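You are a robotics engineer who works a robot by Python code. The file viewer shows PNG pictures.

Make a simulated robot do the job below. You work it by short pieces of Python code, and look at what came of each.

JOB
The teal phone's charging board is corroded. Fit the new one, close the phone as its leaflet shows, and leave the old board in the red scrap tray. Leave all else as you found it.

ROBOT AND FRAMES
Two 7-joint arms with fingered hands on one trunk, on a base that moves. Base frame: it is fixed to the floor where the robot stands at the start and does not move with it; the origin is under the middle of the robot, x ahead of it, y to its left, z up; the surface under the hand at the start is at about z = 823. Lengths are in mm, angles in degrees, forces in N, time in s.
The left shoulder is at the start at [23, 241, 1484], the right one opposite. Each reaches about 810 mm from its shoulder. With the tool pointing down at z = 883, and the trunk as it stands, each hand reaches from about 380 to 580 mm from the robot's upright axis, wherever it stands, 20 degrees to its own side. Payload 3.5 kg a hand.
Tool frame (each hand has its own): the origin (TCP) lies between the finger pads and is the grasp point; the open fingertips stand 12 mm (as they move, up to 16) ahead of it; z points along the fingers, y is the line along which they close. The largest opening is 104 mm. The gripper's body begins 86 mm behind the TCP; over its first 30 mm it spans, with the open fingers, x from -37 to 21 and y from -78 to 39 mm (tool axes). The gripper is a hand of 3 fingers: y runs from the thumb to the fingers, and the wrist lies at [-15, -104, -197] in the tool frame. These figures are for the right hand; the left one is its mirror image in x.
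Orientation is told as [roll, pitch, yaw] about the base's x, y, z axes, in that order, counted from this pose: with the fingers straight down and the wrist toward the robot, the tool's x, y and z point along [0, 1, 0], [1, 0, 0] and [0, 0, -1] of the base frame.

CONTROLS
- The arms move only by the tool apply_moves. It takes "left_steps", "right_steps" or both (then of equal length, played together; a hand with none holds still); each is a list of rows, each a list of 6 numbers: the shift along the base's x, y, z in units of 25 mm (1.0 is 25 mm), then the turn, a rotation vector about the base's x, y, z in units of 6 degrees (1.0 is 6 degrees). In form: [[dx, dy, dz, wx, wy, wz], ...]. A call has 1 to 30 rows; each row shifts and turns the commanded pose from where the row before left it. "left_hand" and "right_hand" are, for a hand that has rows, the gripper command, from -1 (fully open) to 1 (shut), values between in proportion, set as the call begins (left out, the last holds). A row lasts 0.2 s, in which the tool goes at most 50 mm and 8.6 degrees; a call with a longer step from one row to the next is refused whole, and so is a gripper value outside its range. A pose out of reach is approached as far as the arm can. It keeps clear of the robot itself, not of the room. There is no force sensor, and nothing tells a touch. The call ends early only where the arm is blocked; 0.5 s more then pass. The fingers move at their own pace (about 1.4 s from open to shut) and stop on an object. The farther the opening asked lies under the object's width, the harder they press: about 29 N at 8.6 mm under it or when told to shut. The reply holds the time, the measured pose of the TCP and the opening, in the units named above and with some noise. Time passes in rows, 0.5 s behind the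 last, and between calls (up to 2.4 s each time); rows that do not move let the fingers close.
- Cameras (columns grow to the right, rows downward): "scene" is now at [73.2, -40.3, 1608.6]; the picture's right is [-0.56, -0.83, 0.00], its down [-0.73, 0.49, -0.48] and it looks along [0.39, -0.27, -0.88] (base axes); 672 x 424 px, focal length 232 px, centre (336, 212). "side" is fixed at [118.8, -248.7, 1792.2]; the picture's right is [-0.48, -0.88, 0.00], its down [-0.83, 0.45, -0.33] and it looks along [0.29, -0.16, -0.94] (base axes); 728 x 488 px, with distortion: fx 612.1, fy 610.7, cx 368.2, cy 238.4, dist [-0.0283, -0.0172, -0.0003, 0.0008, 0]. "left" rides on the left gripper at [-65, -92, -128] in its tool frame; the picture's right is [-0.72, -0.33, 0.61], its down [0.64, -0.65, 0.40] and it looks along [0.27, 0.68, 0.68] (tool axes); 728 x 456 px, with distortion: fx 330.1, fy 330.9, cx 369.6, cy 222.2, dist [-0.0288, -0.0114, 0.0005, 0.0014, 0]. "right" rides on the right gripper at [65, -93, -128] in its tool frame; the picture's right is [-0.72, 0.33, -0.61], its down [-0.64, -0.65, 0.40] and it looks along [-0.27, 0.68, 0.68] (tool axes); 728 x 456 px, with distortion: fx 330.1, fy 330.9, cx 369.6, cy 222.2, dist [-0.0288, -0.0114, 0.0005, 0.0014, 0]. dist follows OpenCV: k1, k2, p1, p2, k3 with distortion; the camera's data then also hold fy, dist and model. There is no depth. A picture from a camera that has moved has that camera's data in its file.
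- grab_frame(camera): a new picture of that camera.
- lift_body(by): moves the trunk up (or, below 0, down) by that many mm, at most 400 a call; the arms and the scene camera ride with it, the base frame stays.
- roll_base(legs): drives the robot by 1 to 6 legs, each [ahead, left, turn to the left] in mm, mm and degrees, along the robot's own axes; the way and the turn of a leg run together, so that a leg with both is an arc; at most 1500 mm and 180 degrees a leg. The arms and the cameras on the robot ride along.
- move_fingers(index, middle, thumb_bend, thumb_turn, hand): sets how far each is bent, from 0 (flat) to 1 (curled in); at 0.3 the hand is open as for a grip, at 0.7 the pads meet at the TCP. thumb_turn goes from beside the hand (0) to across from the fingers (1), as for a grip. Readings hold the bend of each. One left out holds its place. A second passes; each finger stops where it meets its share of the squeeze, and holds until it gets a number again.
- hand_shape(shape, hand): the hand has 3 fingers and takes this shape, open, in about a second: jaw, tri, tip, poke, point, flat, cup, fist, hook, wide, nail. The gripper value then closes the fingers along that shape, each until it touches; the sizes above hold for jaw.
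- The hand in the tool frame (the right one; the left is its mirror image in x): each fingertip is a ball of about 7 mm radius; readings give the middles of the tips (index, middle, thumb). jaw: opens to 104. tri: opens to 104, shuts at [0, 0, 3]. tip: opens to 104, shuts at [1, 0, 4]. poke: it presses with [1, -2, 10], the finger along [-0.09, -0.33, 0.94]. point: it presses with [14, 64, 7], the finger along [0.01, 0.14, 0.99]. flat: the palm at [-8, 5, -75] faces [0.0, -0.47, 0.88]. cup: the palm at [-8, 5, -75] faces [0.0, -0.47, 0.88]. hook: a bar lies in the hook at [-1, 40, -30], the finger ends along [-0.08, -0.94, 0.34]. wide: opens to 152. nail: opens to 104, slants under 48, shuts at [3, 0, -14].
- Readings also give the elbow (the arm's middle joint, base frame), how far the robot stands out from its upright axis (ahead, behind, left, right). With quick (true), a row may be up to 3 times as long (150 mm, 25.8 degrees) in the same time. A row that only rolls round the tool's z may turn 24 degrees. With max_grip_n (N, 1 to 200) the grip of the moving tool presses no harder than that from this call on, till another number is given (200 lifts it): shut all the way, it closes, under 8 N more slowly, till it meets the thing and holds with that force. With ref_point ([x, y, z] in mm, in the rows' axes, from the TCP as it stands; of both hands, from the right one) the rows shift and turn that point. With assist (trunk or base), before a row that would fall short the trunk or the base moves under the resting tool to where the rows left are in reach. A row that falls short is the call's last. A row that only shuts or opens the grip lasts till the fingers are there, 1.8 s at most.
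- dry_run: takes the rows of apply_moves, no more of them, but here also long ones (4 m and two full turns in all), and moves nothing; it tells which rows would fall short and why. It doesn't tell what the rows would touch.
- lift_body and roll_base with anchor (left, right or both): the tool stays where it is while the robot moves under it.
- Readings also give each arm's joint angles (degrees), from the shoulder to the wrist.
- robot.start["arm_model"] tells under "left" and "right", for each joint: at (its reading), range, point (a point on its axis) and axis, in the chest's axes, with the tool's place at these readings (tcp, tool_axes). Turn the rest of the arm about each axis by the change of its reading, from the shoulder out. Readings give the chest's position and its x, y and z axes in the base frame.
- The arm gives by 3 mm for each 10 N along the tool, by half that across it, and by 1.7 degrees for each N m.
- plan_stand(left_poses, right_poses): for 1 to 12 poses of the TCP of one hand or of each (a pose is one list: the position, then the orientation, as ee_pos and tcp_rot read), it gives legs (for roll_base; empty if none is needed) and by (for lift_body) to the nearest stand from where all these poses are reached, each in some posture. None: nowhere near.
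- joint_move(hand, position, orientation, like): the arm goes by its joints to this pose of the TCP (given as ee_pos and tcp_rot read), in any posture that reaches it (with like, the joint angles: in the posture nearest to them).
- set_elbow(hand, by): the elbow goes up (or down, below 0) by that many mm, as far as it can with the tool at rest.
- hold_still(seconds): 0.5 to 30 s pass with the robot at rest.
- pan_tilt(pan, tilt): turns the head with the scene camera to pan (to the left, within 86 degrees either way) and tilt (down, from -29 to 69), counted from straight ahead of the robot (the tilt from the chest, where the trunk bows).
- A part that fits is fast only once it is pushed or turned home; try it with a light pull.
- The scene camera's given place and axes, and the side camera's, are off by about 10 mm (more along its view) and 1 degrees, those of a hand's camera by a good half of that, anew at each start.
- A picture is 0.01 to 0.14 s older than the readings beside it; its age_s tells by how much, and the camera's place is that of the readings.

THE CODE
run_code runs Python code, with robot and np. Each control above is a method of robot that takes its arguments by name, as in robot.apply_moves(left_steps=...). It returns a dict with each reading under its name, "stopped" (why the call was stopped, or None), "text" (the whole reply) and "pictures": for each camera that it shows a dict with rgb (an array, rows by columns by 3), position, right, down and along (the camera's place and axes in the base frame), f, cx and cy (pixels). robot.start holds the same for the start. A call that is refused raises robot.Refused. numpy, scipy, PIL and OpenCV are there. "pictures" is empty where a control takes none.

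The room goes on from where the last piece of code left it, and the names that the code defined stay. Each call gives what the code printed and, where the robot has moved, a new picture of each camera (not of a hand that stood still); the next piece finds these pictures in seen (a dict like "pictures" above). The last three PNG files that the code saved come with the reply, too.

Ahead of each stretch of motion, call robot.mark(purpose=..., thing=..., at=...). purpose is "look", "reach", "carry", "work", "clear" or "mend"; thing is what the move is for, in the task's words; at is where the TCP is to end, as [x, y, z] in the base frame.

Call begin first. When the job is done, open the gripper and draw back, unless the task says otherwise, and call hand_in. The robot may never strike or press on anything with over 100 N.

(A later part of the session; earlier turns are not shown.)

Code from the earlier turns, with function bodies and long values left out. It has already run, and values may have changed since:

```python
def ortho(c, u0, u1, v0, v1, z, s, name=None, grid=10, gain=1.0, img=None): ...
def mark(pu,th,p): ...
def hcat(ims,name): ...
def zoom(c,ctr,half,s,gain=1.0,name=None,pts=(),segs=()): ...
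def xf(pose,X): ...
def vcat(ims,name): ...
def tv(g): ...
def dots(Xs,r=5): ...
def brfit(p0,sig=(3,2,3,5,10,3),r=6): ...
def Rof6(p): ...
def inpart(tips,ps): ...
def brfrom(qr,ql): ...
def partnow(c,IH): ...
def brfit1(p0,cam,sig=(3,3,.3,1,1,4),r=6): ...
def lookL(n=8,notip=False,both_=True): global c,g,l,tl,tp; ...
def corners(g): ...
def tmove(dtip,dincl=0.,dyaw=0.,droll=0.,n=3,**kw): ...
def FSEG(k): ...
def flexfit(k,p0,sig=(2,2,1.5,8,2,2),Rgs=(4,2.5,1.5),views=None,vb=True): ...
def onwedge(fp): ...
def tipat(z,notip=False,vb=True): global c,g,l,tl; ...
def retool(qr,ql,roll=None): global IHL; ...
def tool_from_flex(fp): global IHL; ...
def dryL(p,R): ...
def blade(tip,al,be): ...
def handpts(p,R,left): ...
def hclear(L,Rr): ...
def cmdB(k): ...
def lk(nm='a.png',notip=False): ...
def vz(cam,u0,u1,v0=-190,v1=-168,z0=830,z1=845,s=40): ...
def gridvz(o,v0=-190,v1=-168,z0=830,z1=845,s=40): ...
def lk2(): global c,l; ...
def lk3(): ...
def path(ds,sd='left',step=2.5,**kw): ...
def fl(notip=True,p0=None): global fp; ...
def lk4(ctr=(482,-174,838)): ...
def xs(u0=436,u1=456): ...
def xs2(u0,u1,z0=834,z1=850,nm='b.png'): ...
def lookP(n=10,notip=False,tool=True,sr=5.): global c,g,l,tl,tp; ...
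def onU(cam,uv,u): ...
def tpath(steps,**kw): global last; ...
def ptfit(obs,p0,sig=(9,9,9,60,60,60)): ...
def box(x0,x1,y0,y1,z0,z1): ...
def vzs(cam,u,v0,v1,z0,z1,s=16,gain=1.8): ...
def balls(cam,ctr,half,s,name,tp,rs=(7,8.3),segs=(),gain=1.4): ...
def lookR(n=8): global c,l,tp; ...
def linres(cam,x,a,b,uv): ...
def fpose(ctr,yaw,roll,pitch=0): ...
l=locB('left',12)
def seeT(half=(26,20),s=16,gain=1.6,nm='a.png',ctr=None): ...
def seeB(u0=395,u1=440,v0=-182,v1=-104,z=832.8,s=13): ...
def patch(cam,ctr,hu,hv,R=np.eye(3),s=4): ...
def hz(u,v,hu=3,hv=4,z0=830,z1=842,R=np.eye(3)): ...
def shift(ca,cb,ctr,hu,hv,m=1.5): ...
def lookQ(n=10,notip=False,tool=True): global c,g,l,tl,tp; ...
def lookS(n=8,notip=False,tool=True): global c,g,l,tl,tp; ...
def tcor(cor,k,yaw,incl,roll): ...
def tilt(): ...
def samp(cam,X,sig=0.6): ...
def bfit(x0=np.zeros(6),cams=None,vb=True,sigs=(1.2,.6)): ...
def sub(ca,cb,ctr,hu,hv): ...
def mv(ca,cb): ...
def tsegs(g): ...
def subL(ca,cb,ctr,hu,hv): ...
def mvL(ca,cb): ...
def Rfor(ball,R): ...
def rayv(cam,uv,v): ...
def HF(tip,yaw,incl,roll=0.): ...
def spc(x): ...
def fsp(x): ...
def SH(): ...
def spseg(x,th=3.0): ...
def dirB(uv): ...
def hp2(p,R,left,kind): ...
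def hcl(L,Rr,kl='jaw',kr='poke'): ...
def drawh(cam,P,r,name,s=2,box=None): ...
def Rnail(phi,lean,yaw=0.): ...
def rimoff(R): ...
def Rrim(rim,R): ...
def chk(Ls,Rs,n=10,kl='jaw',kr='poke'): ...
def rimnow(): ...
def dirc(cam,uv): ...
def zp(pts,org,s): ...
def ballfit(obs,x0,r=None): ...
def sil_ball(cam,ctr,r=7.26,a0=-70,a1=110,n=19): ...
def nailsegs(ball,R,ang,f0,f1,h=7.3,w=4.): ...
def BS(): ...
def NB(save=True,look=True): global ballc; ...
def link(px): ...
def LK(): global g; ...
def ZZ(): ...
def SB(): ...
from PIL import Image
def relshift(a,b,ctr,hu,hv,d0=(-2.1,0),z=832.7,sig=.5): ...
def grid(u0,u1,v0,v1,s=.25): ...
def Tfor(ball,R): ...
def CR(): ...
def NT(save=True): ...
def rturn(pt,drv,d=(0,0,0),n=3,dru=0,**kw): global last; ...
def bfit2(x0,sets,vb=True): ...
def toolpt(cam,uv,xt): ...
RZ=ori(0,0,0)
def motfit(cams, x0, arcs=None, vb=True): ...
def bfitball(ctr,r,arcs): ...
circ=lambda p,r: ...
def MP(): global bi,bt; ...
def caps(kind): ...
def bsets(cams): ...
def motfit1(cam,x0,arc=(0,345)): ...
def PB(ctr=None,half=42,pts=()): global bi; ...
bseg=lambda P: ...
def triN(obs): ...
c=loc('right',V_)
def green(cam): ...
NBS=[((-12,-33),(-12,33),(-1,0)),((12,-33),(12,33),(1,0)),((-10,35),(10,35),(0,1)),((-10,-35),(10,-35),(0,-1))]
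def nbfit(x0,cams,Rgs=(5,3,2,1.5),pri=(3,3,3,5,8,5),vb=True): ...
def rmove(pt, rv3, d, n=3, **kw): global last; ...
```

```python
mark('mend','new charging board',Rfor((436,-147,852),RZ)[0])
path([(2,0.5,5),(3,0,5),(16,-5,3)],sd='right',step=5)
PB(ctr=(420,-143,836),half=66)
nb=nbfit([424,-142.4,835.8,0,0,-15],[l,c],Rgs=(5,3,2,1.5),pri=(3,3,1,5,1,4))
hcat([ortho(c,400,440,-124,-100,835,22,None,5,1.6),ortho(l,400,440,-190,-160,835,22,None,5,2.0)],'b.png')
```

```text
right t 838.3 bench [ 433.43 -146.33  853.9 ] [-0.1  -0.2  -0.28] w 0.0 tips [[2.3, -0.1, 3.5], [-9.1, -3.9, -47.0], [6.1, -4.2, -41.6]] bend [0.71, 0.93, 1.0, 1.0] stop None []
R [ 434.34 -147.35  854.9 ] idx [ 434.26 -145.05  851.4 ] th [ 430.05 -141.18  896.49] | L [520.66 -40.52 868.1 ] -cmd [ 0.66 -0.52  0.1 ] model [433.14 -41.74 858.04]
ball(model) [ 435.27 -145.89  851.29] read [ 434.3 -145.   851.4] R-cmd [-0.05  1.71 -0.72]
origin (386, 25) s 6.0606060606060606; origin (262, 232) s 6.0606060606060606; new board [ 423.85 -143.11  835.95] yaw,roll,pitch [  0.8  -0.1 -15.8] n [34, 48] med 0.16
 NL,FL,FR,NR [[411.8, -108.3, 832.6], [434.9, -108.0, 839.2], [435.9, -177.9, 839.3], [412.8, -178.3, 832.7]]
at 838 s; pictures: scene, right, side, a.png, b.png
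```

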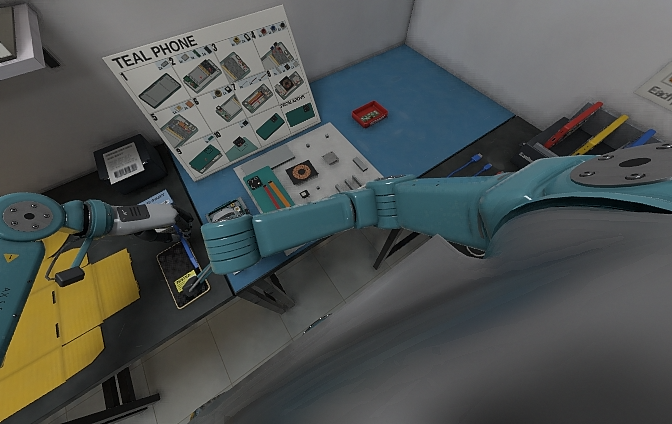

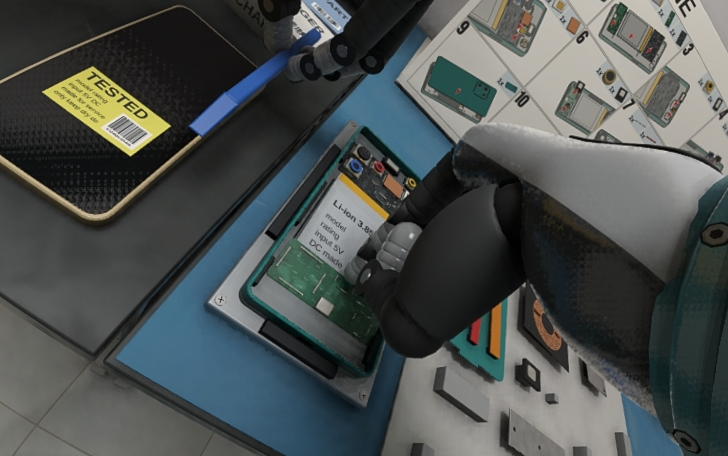

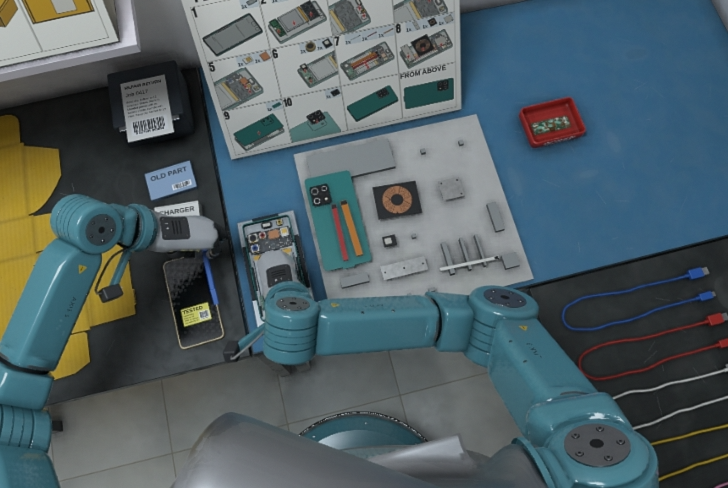

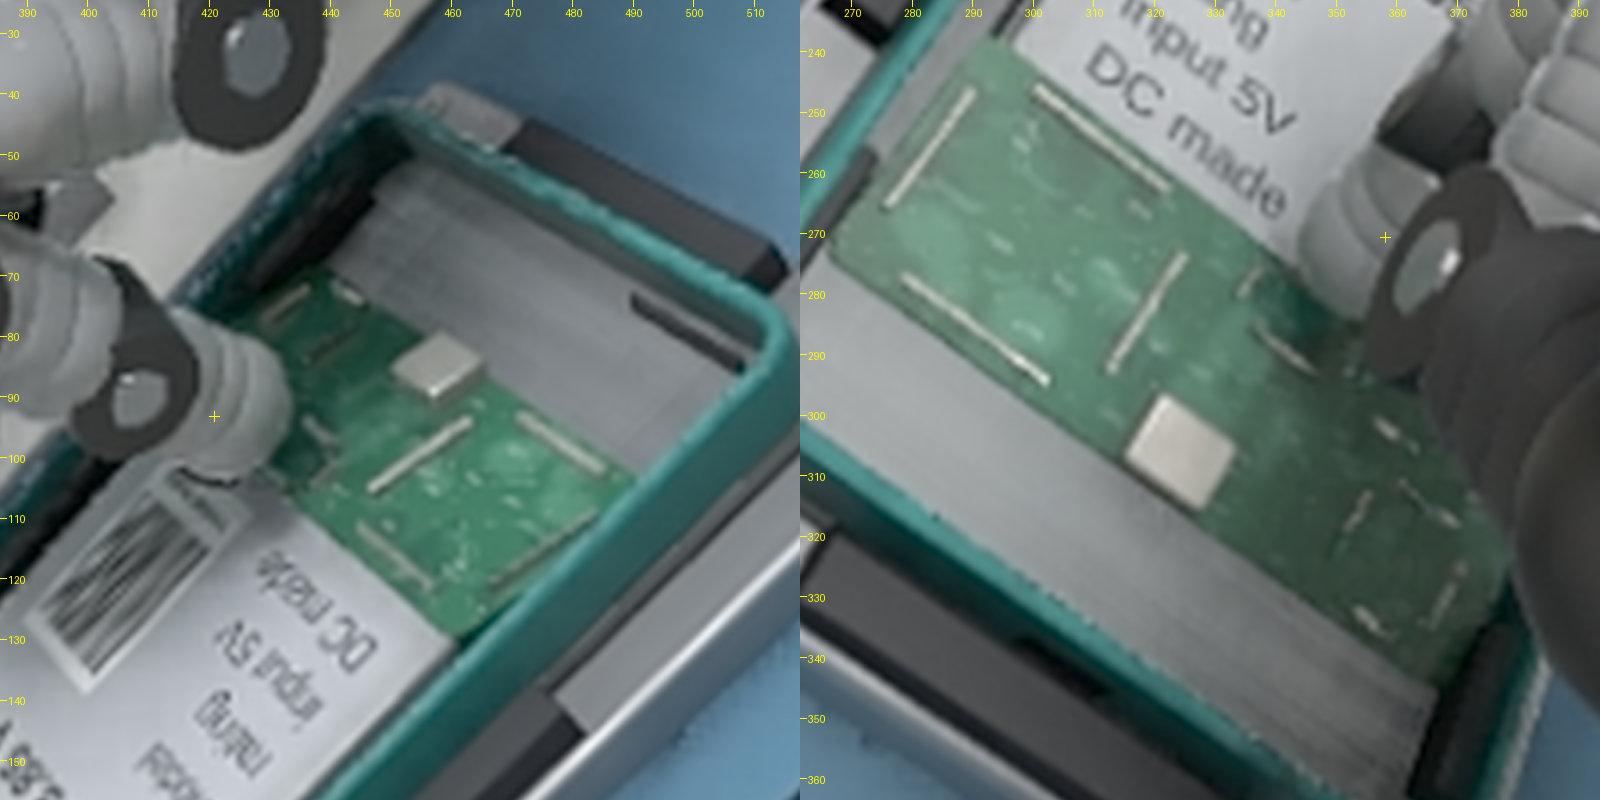

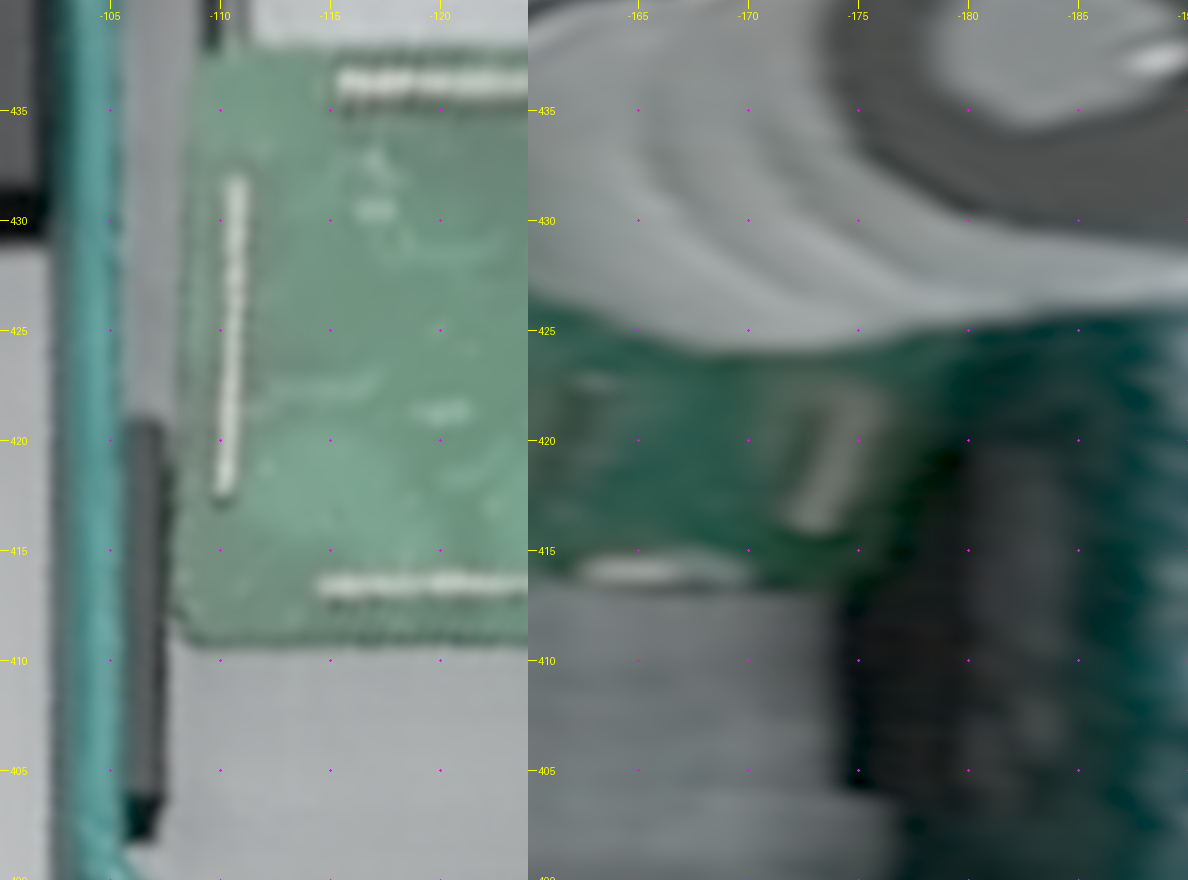

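```python
path([(7.7,0.7,-1.5),(0,0,-5.7),(-11,0,-0.2)],sd='right',step=2.4)
PB(ctr=(418,-143,836),half=66)
nb=nbfit([416.5,-143,834.2,0.5,0,-8],[l,c],Rgs=(6,4,2,1.5),pri=(3,1,1,3,.5,4))
```

```text
right t 840.8 bench [ 432.34 -148.07  847.7 ] [-0.   -0.3  -0.28] w 0.0 tips [[2.3, -0.1, 3.5], [-9.1, -3.9, -47.0], [6.1, -4.2, -41.6]] bend [0.71, 0.93, 1.0, 1.0] stop None []
R [ 431.41 -147.58  847.48] idx [ 431.34 -145.28  843.98] th [ 427.04 -141.45  889.06] | L [520.61 -40.71 868.02] -cmd [ 0.61 -0.71  0.02] model [433.09 -41.92 857.94]
ball(model) [ 432.34 -146.12  843.87] read [ 431.3 -145.3  844. ] R-cmd [ 0.32  0.78 -0.74]
origin (389, 23) s 6.0606060606060606; origin (270, 227) s 6.0606060606060606; new board [ 417.15 -143.3   834.93] yaw,roll,pitch [ 0.3 -0.  -9.9] n [31, 48] med 0.13
 NL,FL,FR,NR [[405.1, -108.4, 832.8], [428.8, -108.2, 837.0], [429.2, -178.2, 837.0], [405.5, -178.4, 832.9]]
at 841 s; pictures: scene, right, side, a.png
```

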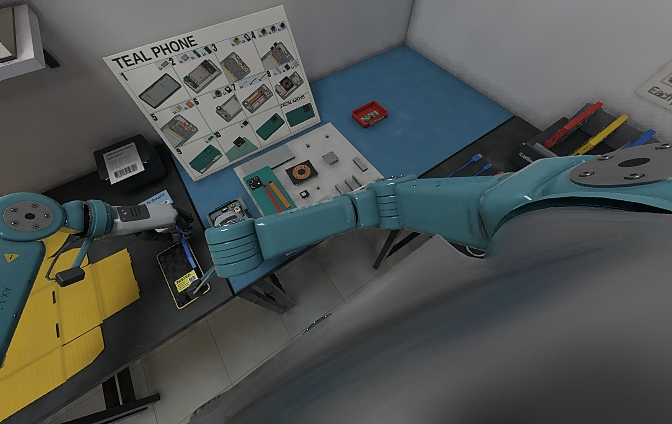

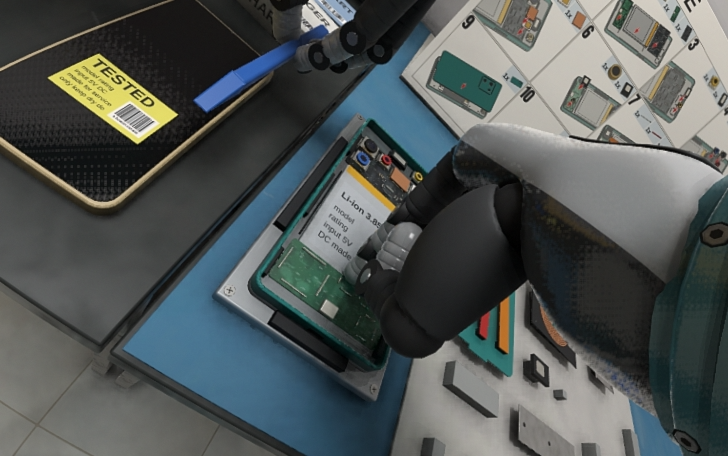

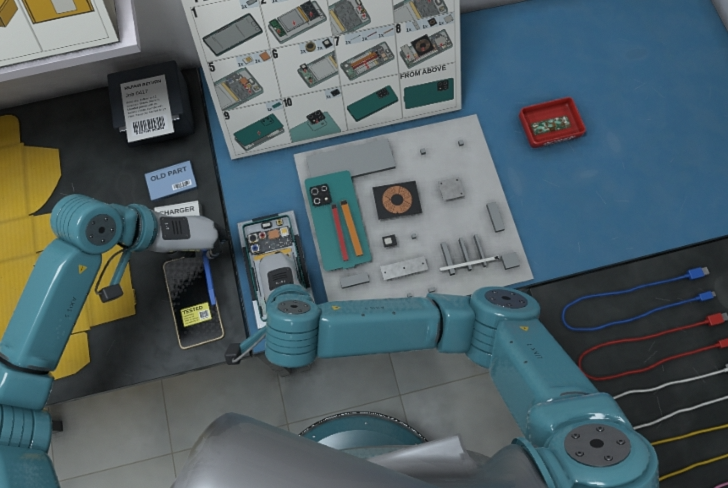

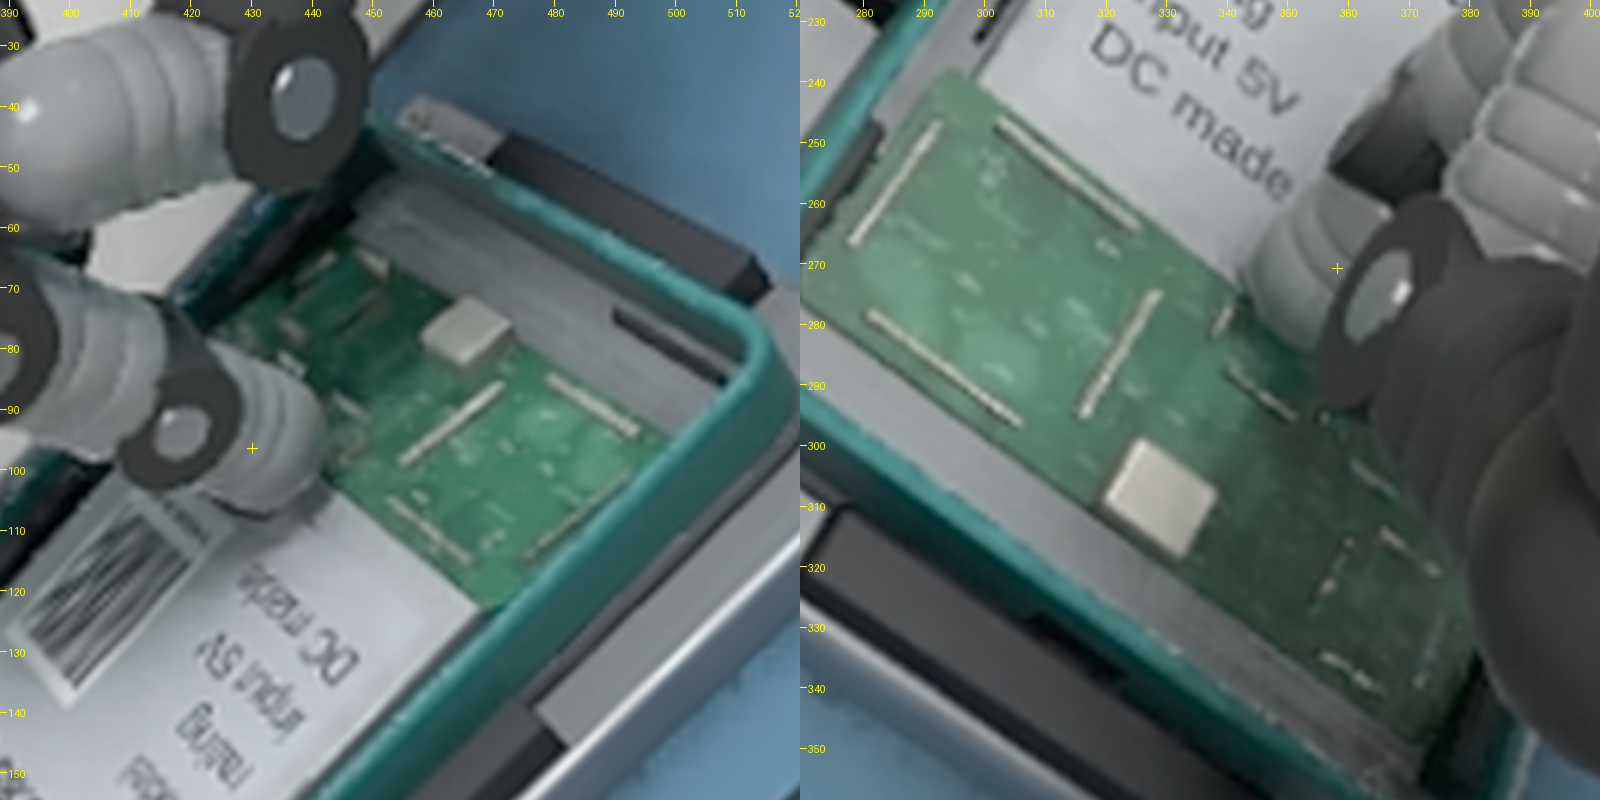

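```python
import inspect
PB(ctr=[422,-145,834],half=60)
nb=nbfit(nb,[l,c])
hcat([ortho(l,390,450,-190,-100,833,8,gain=1.5),ortho(c,390,450,-190,-100,833,8,gain=1.5)],'b.png')
hcat([Image.fromarray(l['rgb']),Image.fromarray(c['rgb'])],'c.png')
print(cmdB('right'))
```

```text
R [ 431.41 -147.58  847.48] idx [ 431.33 -145.28  843.98] th [ 427.04 -141.45  889.06] | L [520.61 -40.72 868.01] -cmd [ 0.61 -0.72  0.01] model [433.09 -41.93 857.93]
ball(model) [ 432.34 -146.13  843.87] read [ 431.3 -145.3  844. ] R-cmd [ 0.32  0.78 -0.74]
origin (390, 34) s 6.666666666666667; origin (279, 230) s 6.666666666666667; new board [ 417.16 -143.41  834.91] yaw,roll,pitch [ 0.4 -0.  -9.7] n [31, 48] med 0.14
 NL,FL,FR,NR [[405.1, -108.5, 832.9], [428.8, -108.3, 836.9], [429.2, -178.3, 837.0], [405.6, -178.5, 832.9]]
(array([ 431.09, -148.36,  848.22]), array([[-0.,  1.,  0.],
       [ 1., -0.,  0.],
       [ 0.,  0., -1.]]))
at 841 s; pictures: a.png, b.png, c.png
```

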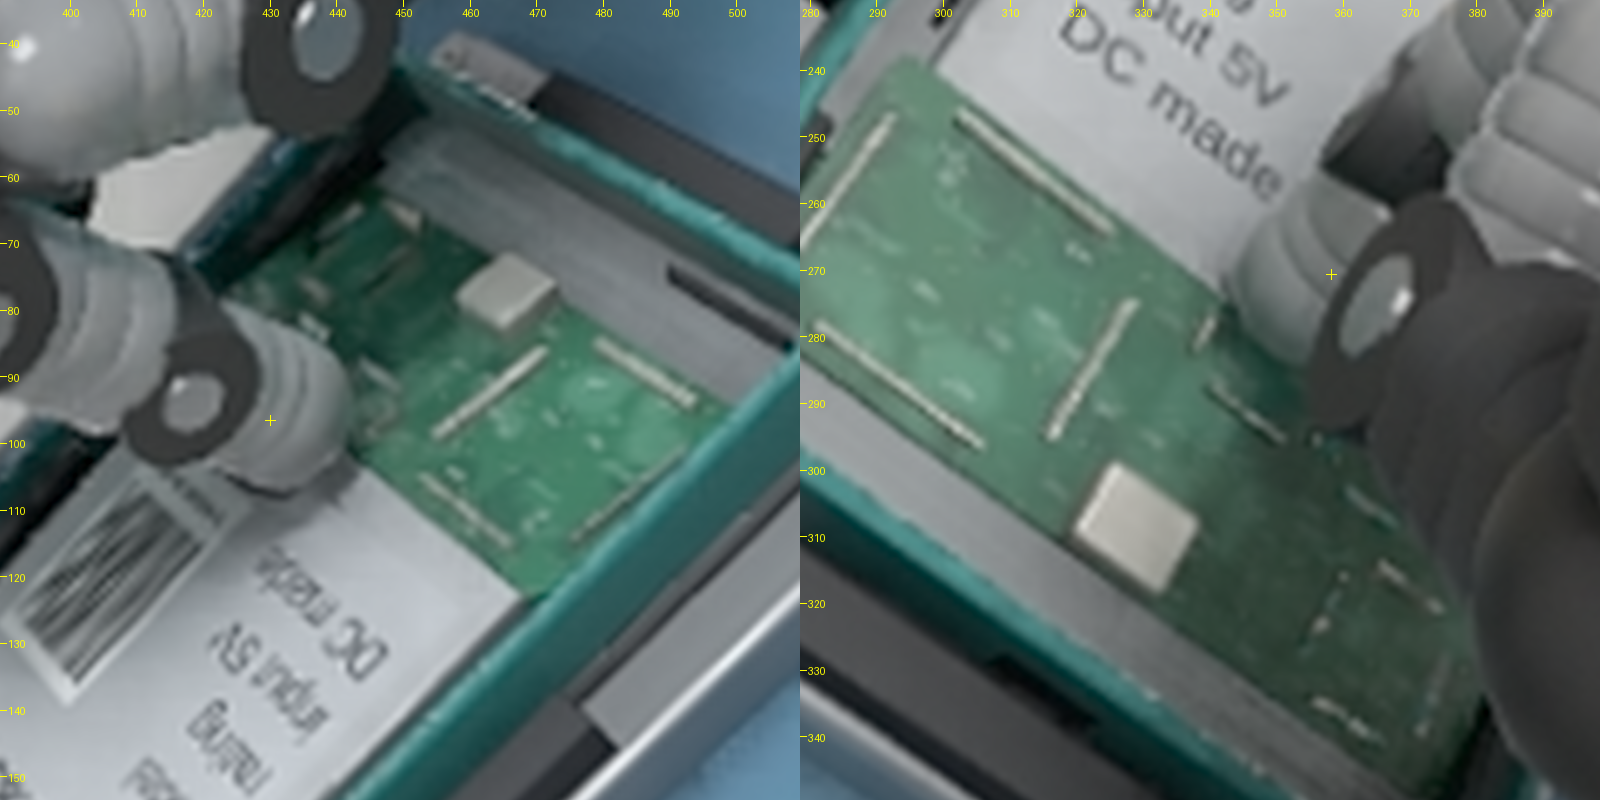

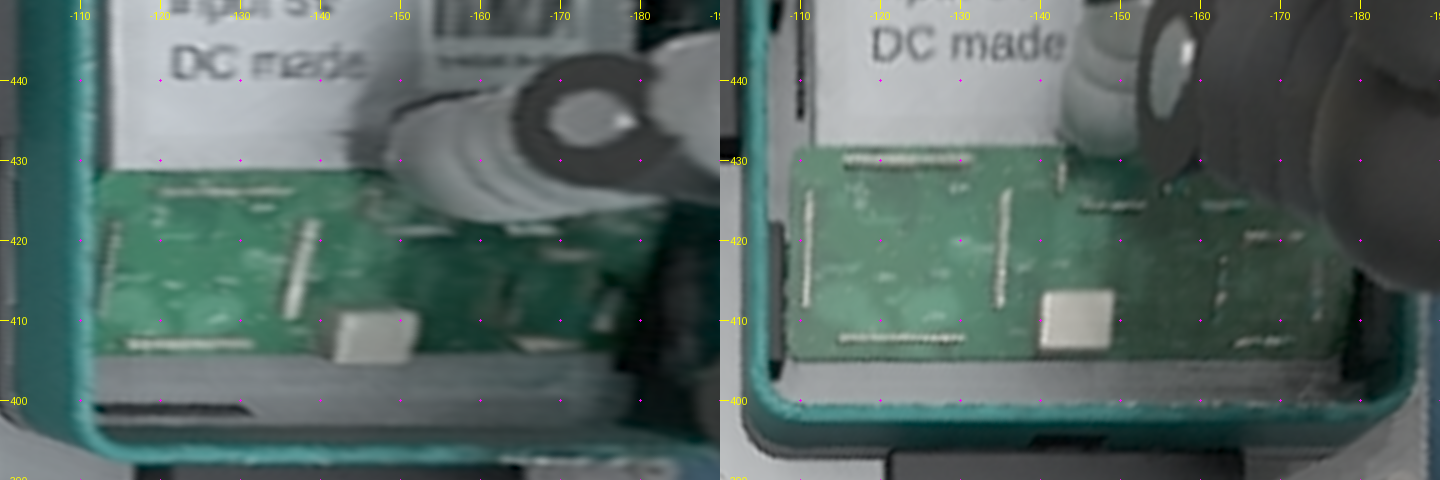

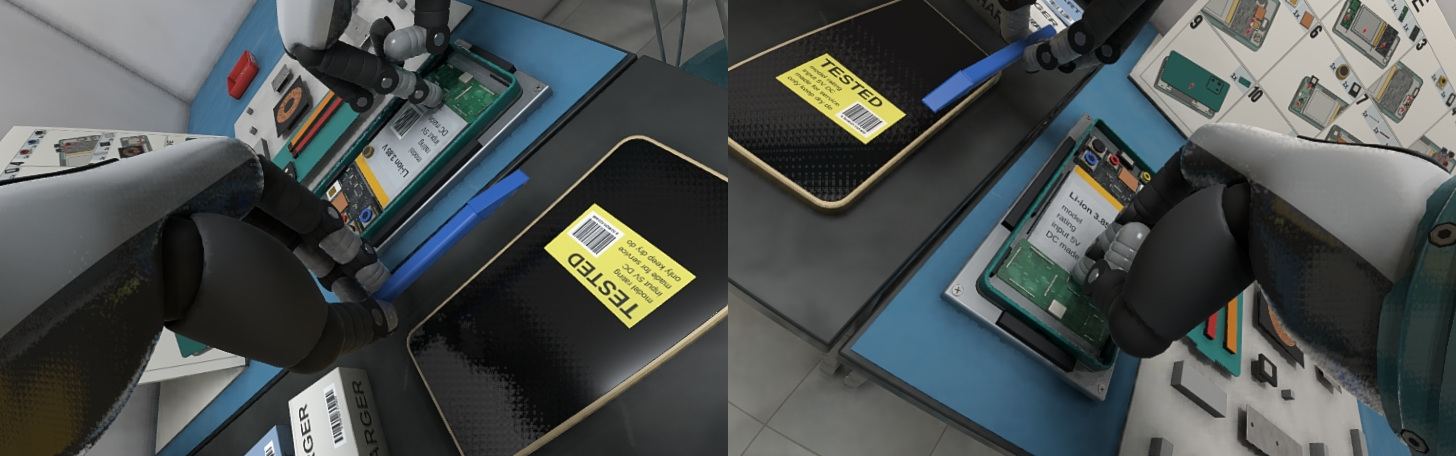

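```python
mark('work','new charging board',[427,-148.4,846.5])
path([(-3,0,-1.0)],sd='right',step=1.0)
PB(ctr=[422,-145,834],half=50)
nb=nbfit(nb,[l,c])
```

```text
right t 841.8 bench [ 427.96 -147.16  845.6 ] [ 0.1  -0.3  -0.28] w 0.0 tips [[2.3, -0.1, 3.5], [-9.1, -3.9, -47.0], [6.1, -4.2, -41.6]] bend [0.71, 0.93, 1.0, 1.0] stop None []
R [ 428.75 -147.38  846.88] idx [ 428.68 -145.08  843.38] th [ 424.37 -141.25  888.45] | L [520.58 -40.7  867.86] -cmd [ 0.58 -0.7  -0.14] model [433.06 -41.92 857.78]
ball(model) [ 429.68 -145.92  843.26] read [ 428.7 -145.1  843.4] R-cmd [ 0.66  0.98 -0.34]
origin (400, 44) s 8.0; origin (292, 236) s 8.0; new board [ 416.04 -142.96  834.06] yaw,roll,pitch [ 1.  -0.2 -8. ] n [31, 46] med 0.29
 NL,FL,FR,NR [[403.6, -108.2, 832.3], [427.4, -107.8, 835.6], [428.5, -177.8, 835.9], [404.7, -178.1, 832.5]]
at 842 s; pictures: scene, side, a.png
```

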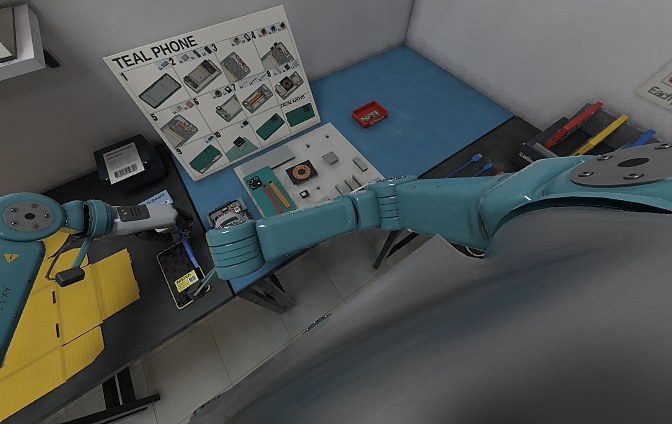

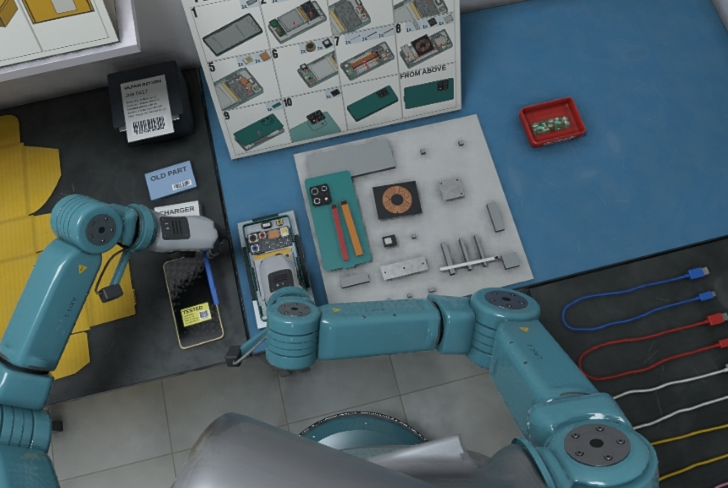

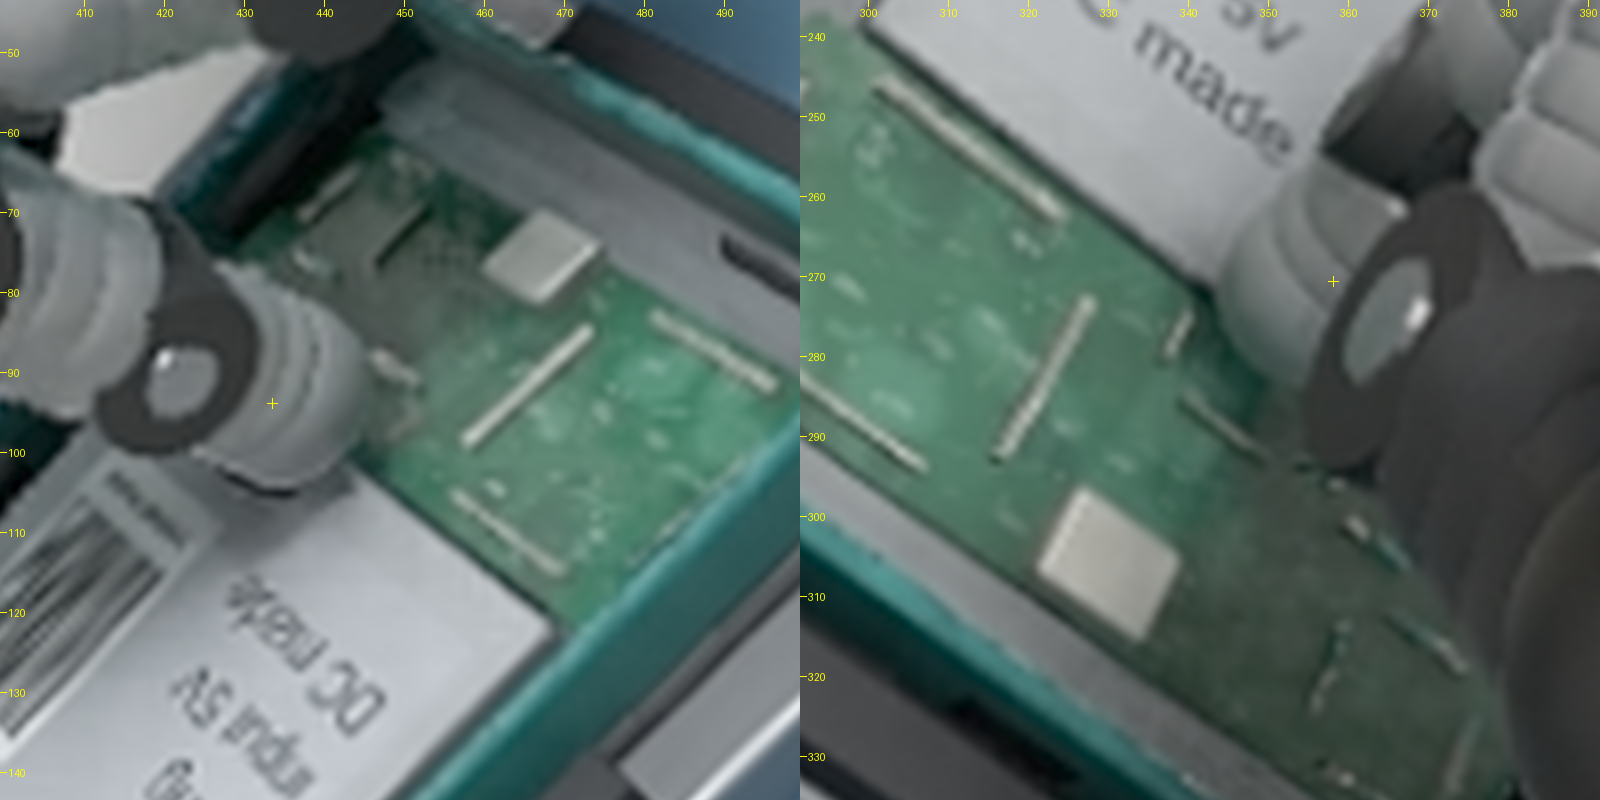

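```python
path([(-1,0,-0.8),(-2.2,0,-0.6)],sd='right',step=1.0)
PB(ctr=[422,-145,834],half=50)
nb=nbfit(nb,[l,c])
```

```text
right t 843.1 bench [ 425.17 -147.17  844.3 ] [-0.   -0.1  -0.28] w 0.0 tips [[3.2, -1.0, 3.4], [-9.1, -3.9, -47.0], [6.1, -4.2, -41.6]] bend [0.71, 0.93, 1.0, 1.0] stop None []
R [ 424.58 -147.72  845.65] idx [ 423.6  -144.52  842.24] th [ 420.31 -141.52  887.22] | L [520.53 -40.76 867.96] -cmd [ 0.53 -0.76 -0.04] model [433.01 -41.98 857.89]
ball(model) [ 425.5  -146.27  842.03] read [ 423.6 -144.5  842.2] R-cmd [-0.31  0.64 -0.17]
origin (400, 44) s 8.0; origin (296, 229) s 8.0; new board [ 414.17 -142.6   835.38] yaw,roll,pitch [ 0.2  2.3 -6. ] n [22, 31] med 0.15
 NL,FL,FR,NR [[402.0, -107.7, 835.5], [425.8, -107.6, 838.1], [426.4, -177.5, 835.2], [402.5, -177.6, 832.7]]
at 843 s; pictures: scene, right, side, a.png
```

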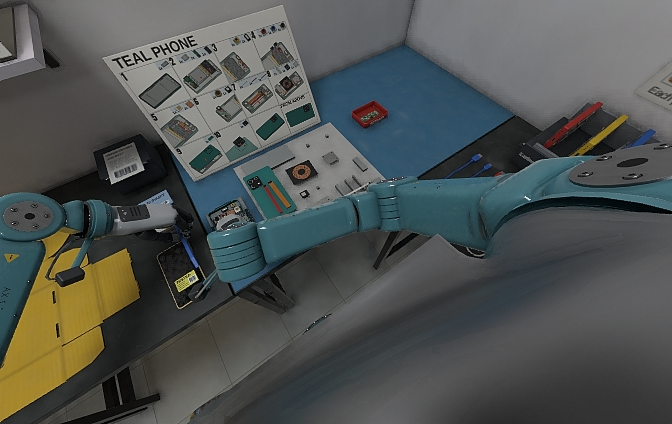

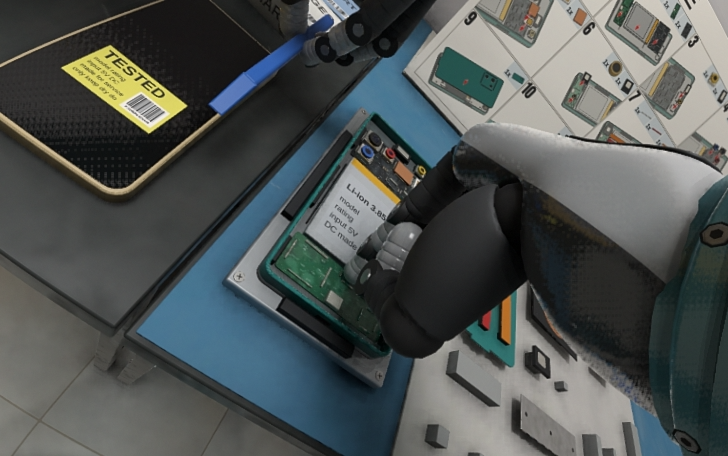

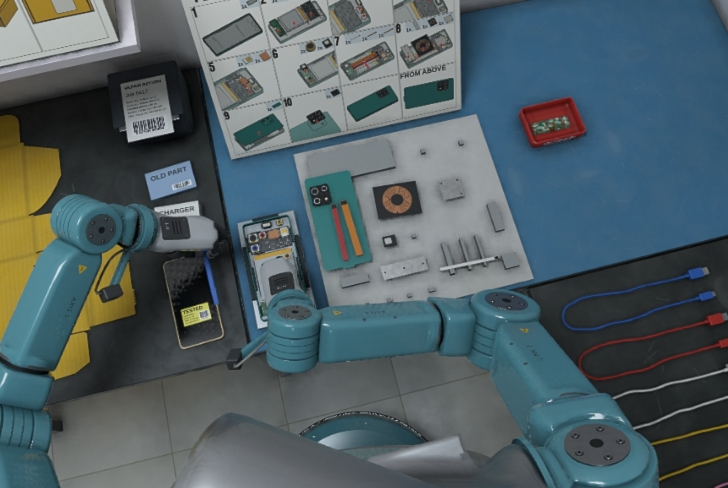

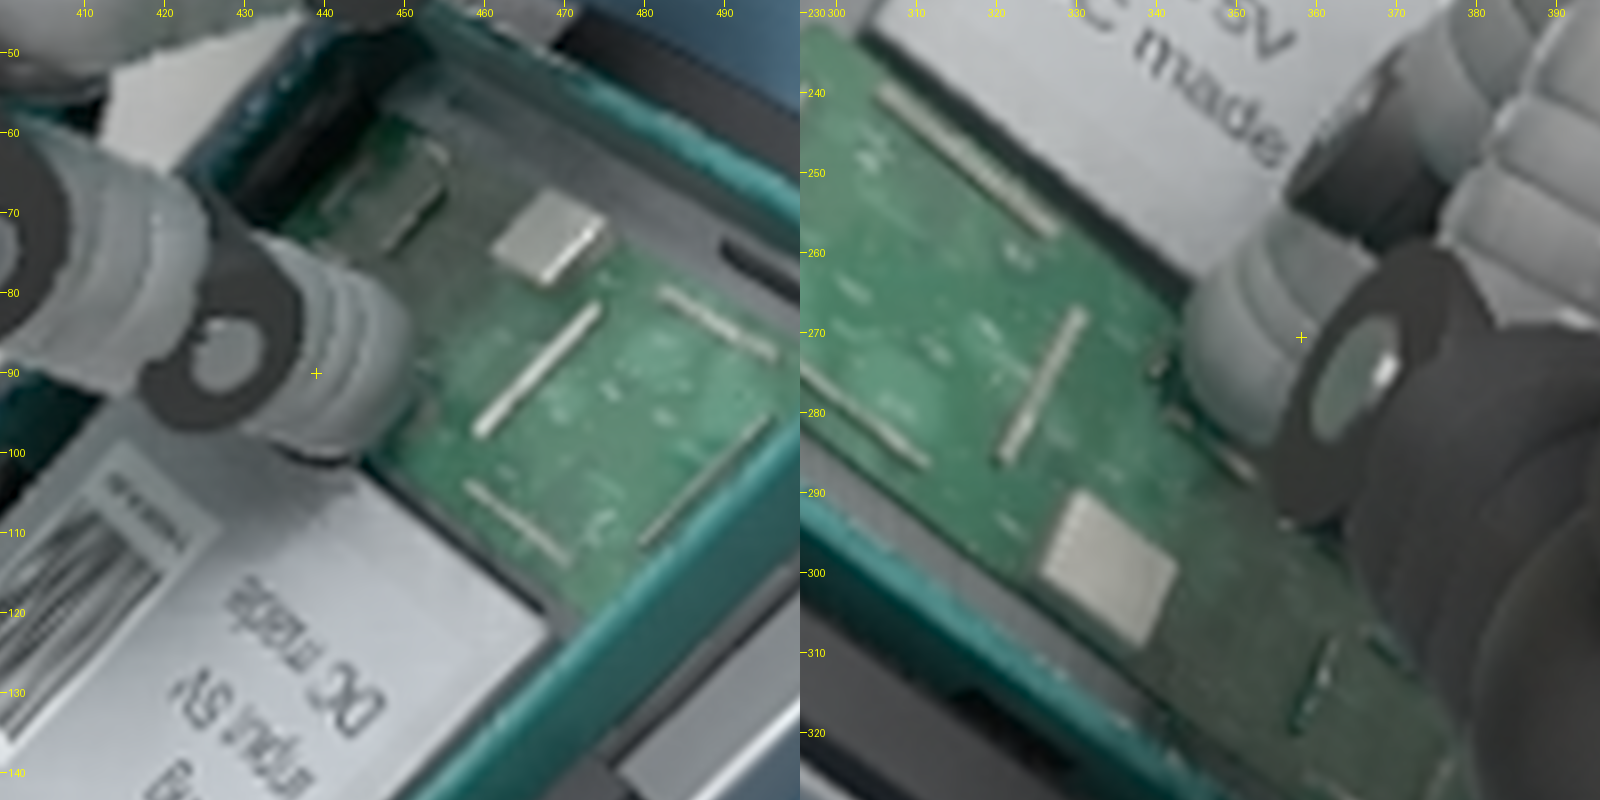

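```python
path([(-2.2,0,-0.6)],sd='right',step=1.0)
PB(ctr=[418,-145,834],half=55)
nb=nbfit(nb,[l,c])
```

```text
right t 844.2 bench [ 422.88 -146.33  845.6 ] [-0.   -0.2  -0.28] w 0.0 tips [[3.6, -1.4, 3.1], [-9.1, -3.9, -47.0], [6.1, -4.2, -41.6]] bend [0.71, 0.93, 1.0, 1.0] stop None []
R [ 422.54 -146.74  846.28] idx [ 421.17 -143.13  843.17] th [ 418.31 -140.58  887.87] | L [520.58 -40.74 867.87] -cmd [ 0.58 -0.74 -0.13] model [433.06 -41.96 857.8 ]
ball(model) [ 423.47 -145.28  842.66] read [ 421.2 -143.1  843.2] R-cmd [-0.15  1.62  1.06]
origin (399, 34) s 7.2727272727272725; origin (290, 228) s 7.2727272727272725; new board [ 412.08 -143.19  832.76] yaw,roll,pitch [2.2 1.2 4.3] n [28, 10] med 0.29
 NL,FL,FR,NR [[398.8, -108.7, 834.4], [422.7, -107.8, 832.6], [425.3, -177.7, 831.1], [401.4, -178.6, 832.9]]
at 844 s; pictures: scene, side, a.png
```

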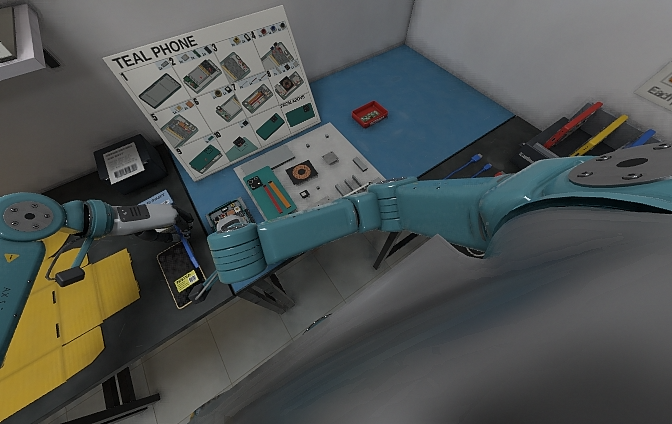

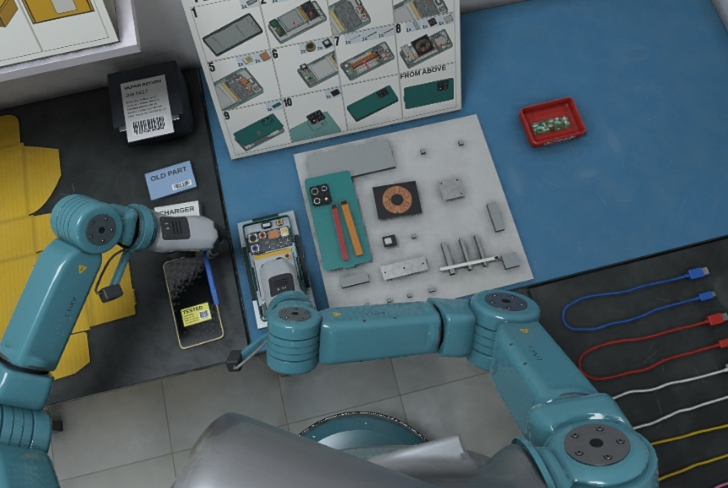

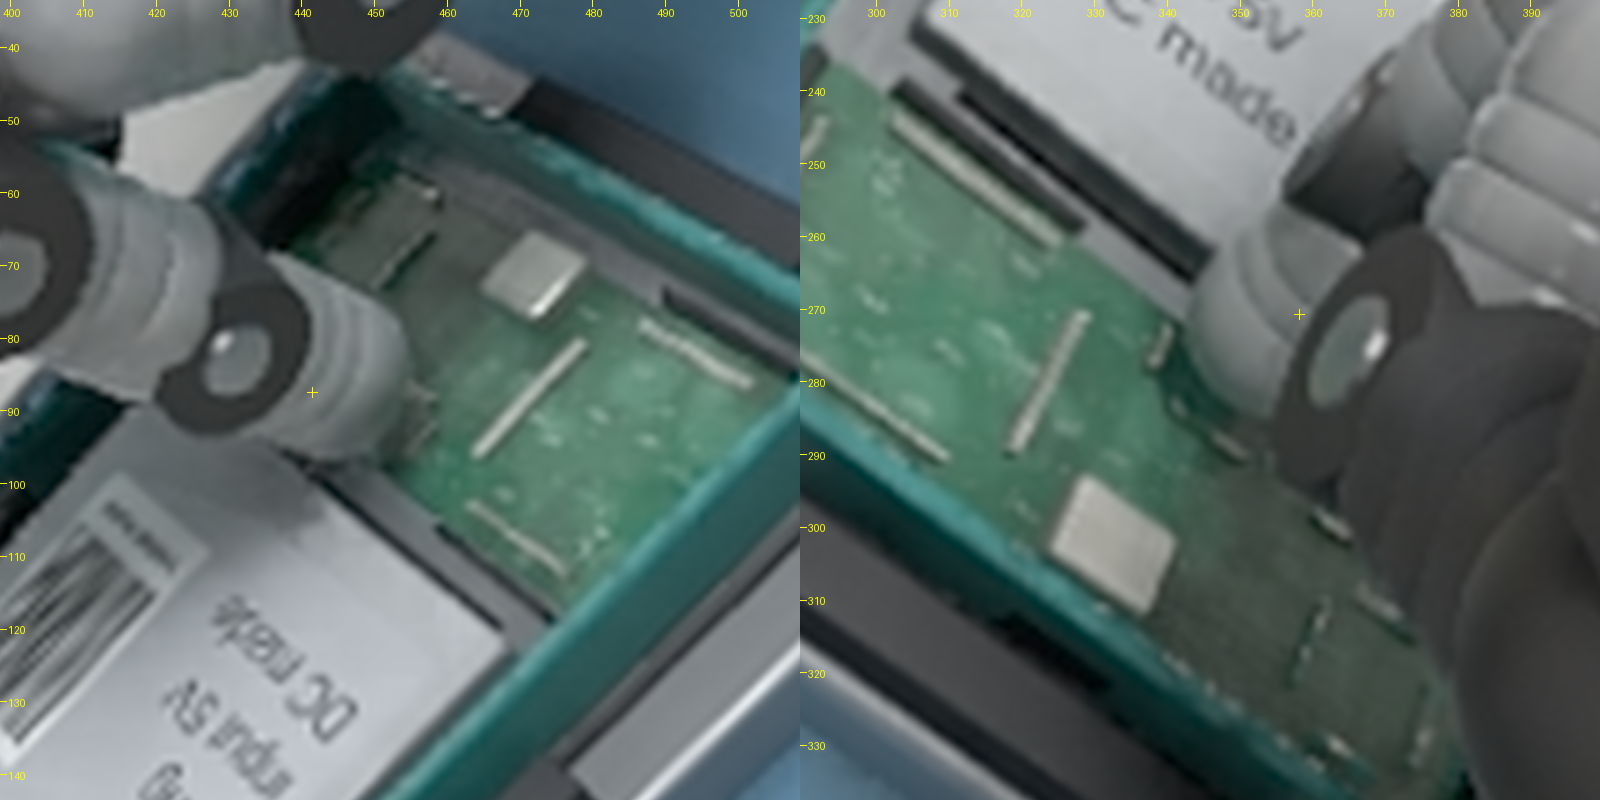

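```python
nb=nbfit([412.1,-143.2,832.7,0,0,0],[l,c],pri=(3,3,1,3,3,3))
P=fpose([412.1,-143.2,832.7],0,0,0)
sg=[(xf(P,[(*a,0)])[0],xf(P,[(*b,0)])[0]) for a,b in [((-12,35),(12,35)),((12,35),(12,-35)),((12,-35),(-12,-35)),((-12,-35),(-12,35))]]
vcat([ortho(l,390,440,-190,-100,832.7,12,gain=1.5),ortho(c,390,440,-190,-100,832.7,12,gain=1.5)],'b.png')
hcat([zoom(l,[412,-143,833],(55,50),8,gain=1.6,segs=sg),zoom(c,[412,-143,833],(55,50),8,gain=1.6,segs=sg)],'a.png')
print(NBS)
```

```text
new board [ 411.5  -139.96  832.82] yaw,roll,pitch [ 1.1 -3.1 -0.3] n [34, 8] med 0.15
 NL,FL,FR,NR [[398.9, -105.2, 830.9], [422.9, -104.8, 831.0], [424.1, -174.7, 834.8], [400.1, -175.1, 834.7]]
origin (408, 34) s 8; origin (282, 240) s 8; [((-12, -33), (-12, 33), (-1, 0)), ((12, -33), (12, 33), (1, 0)), ((-10, 35), (10, 35), (0, 1)), ((-10, -35), (10, -35), (0, -1))]
at 844 s; pictures: b.png, a.png
```

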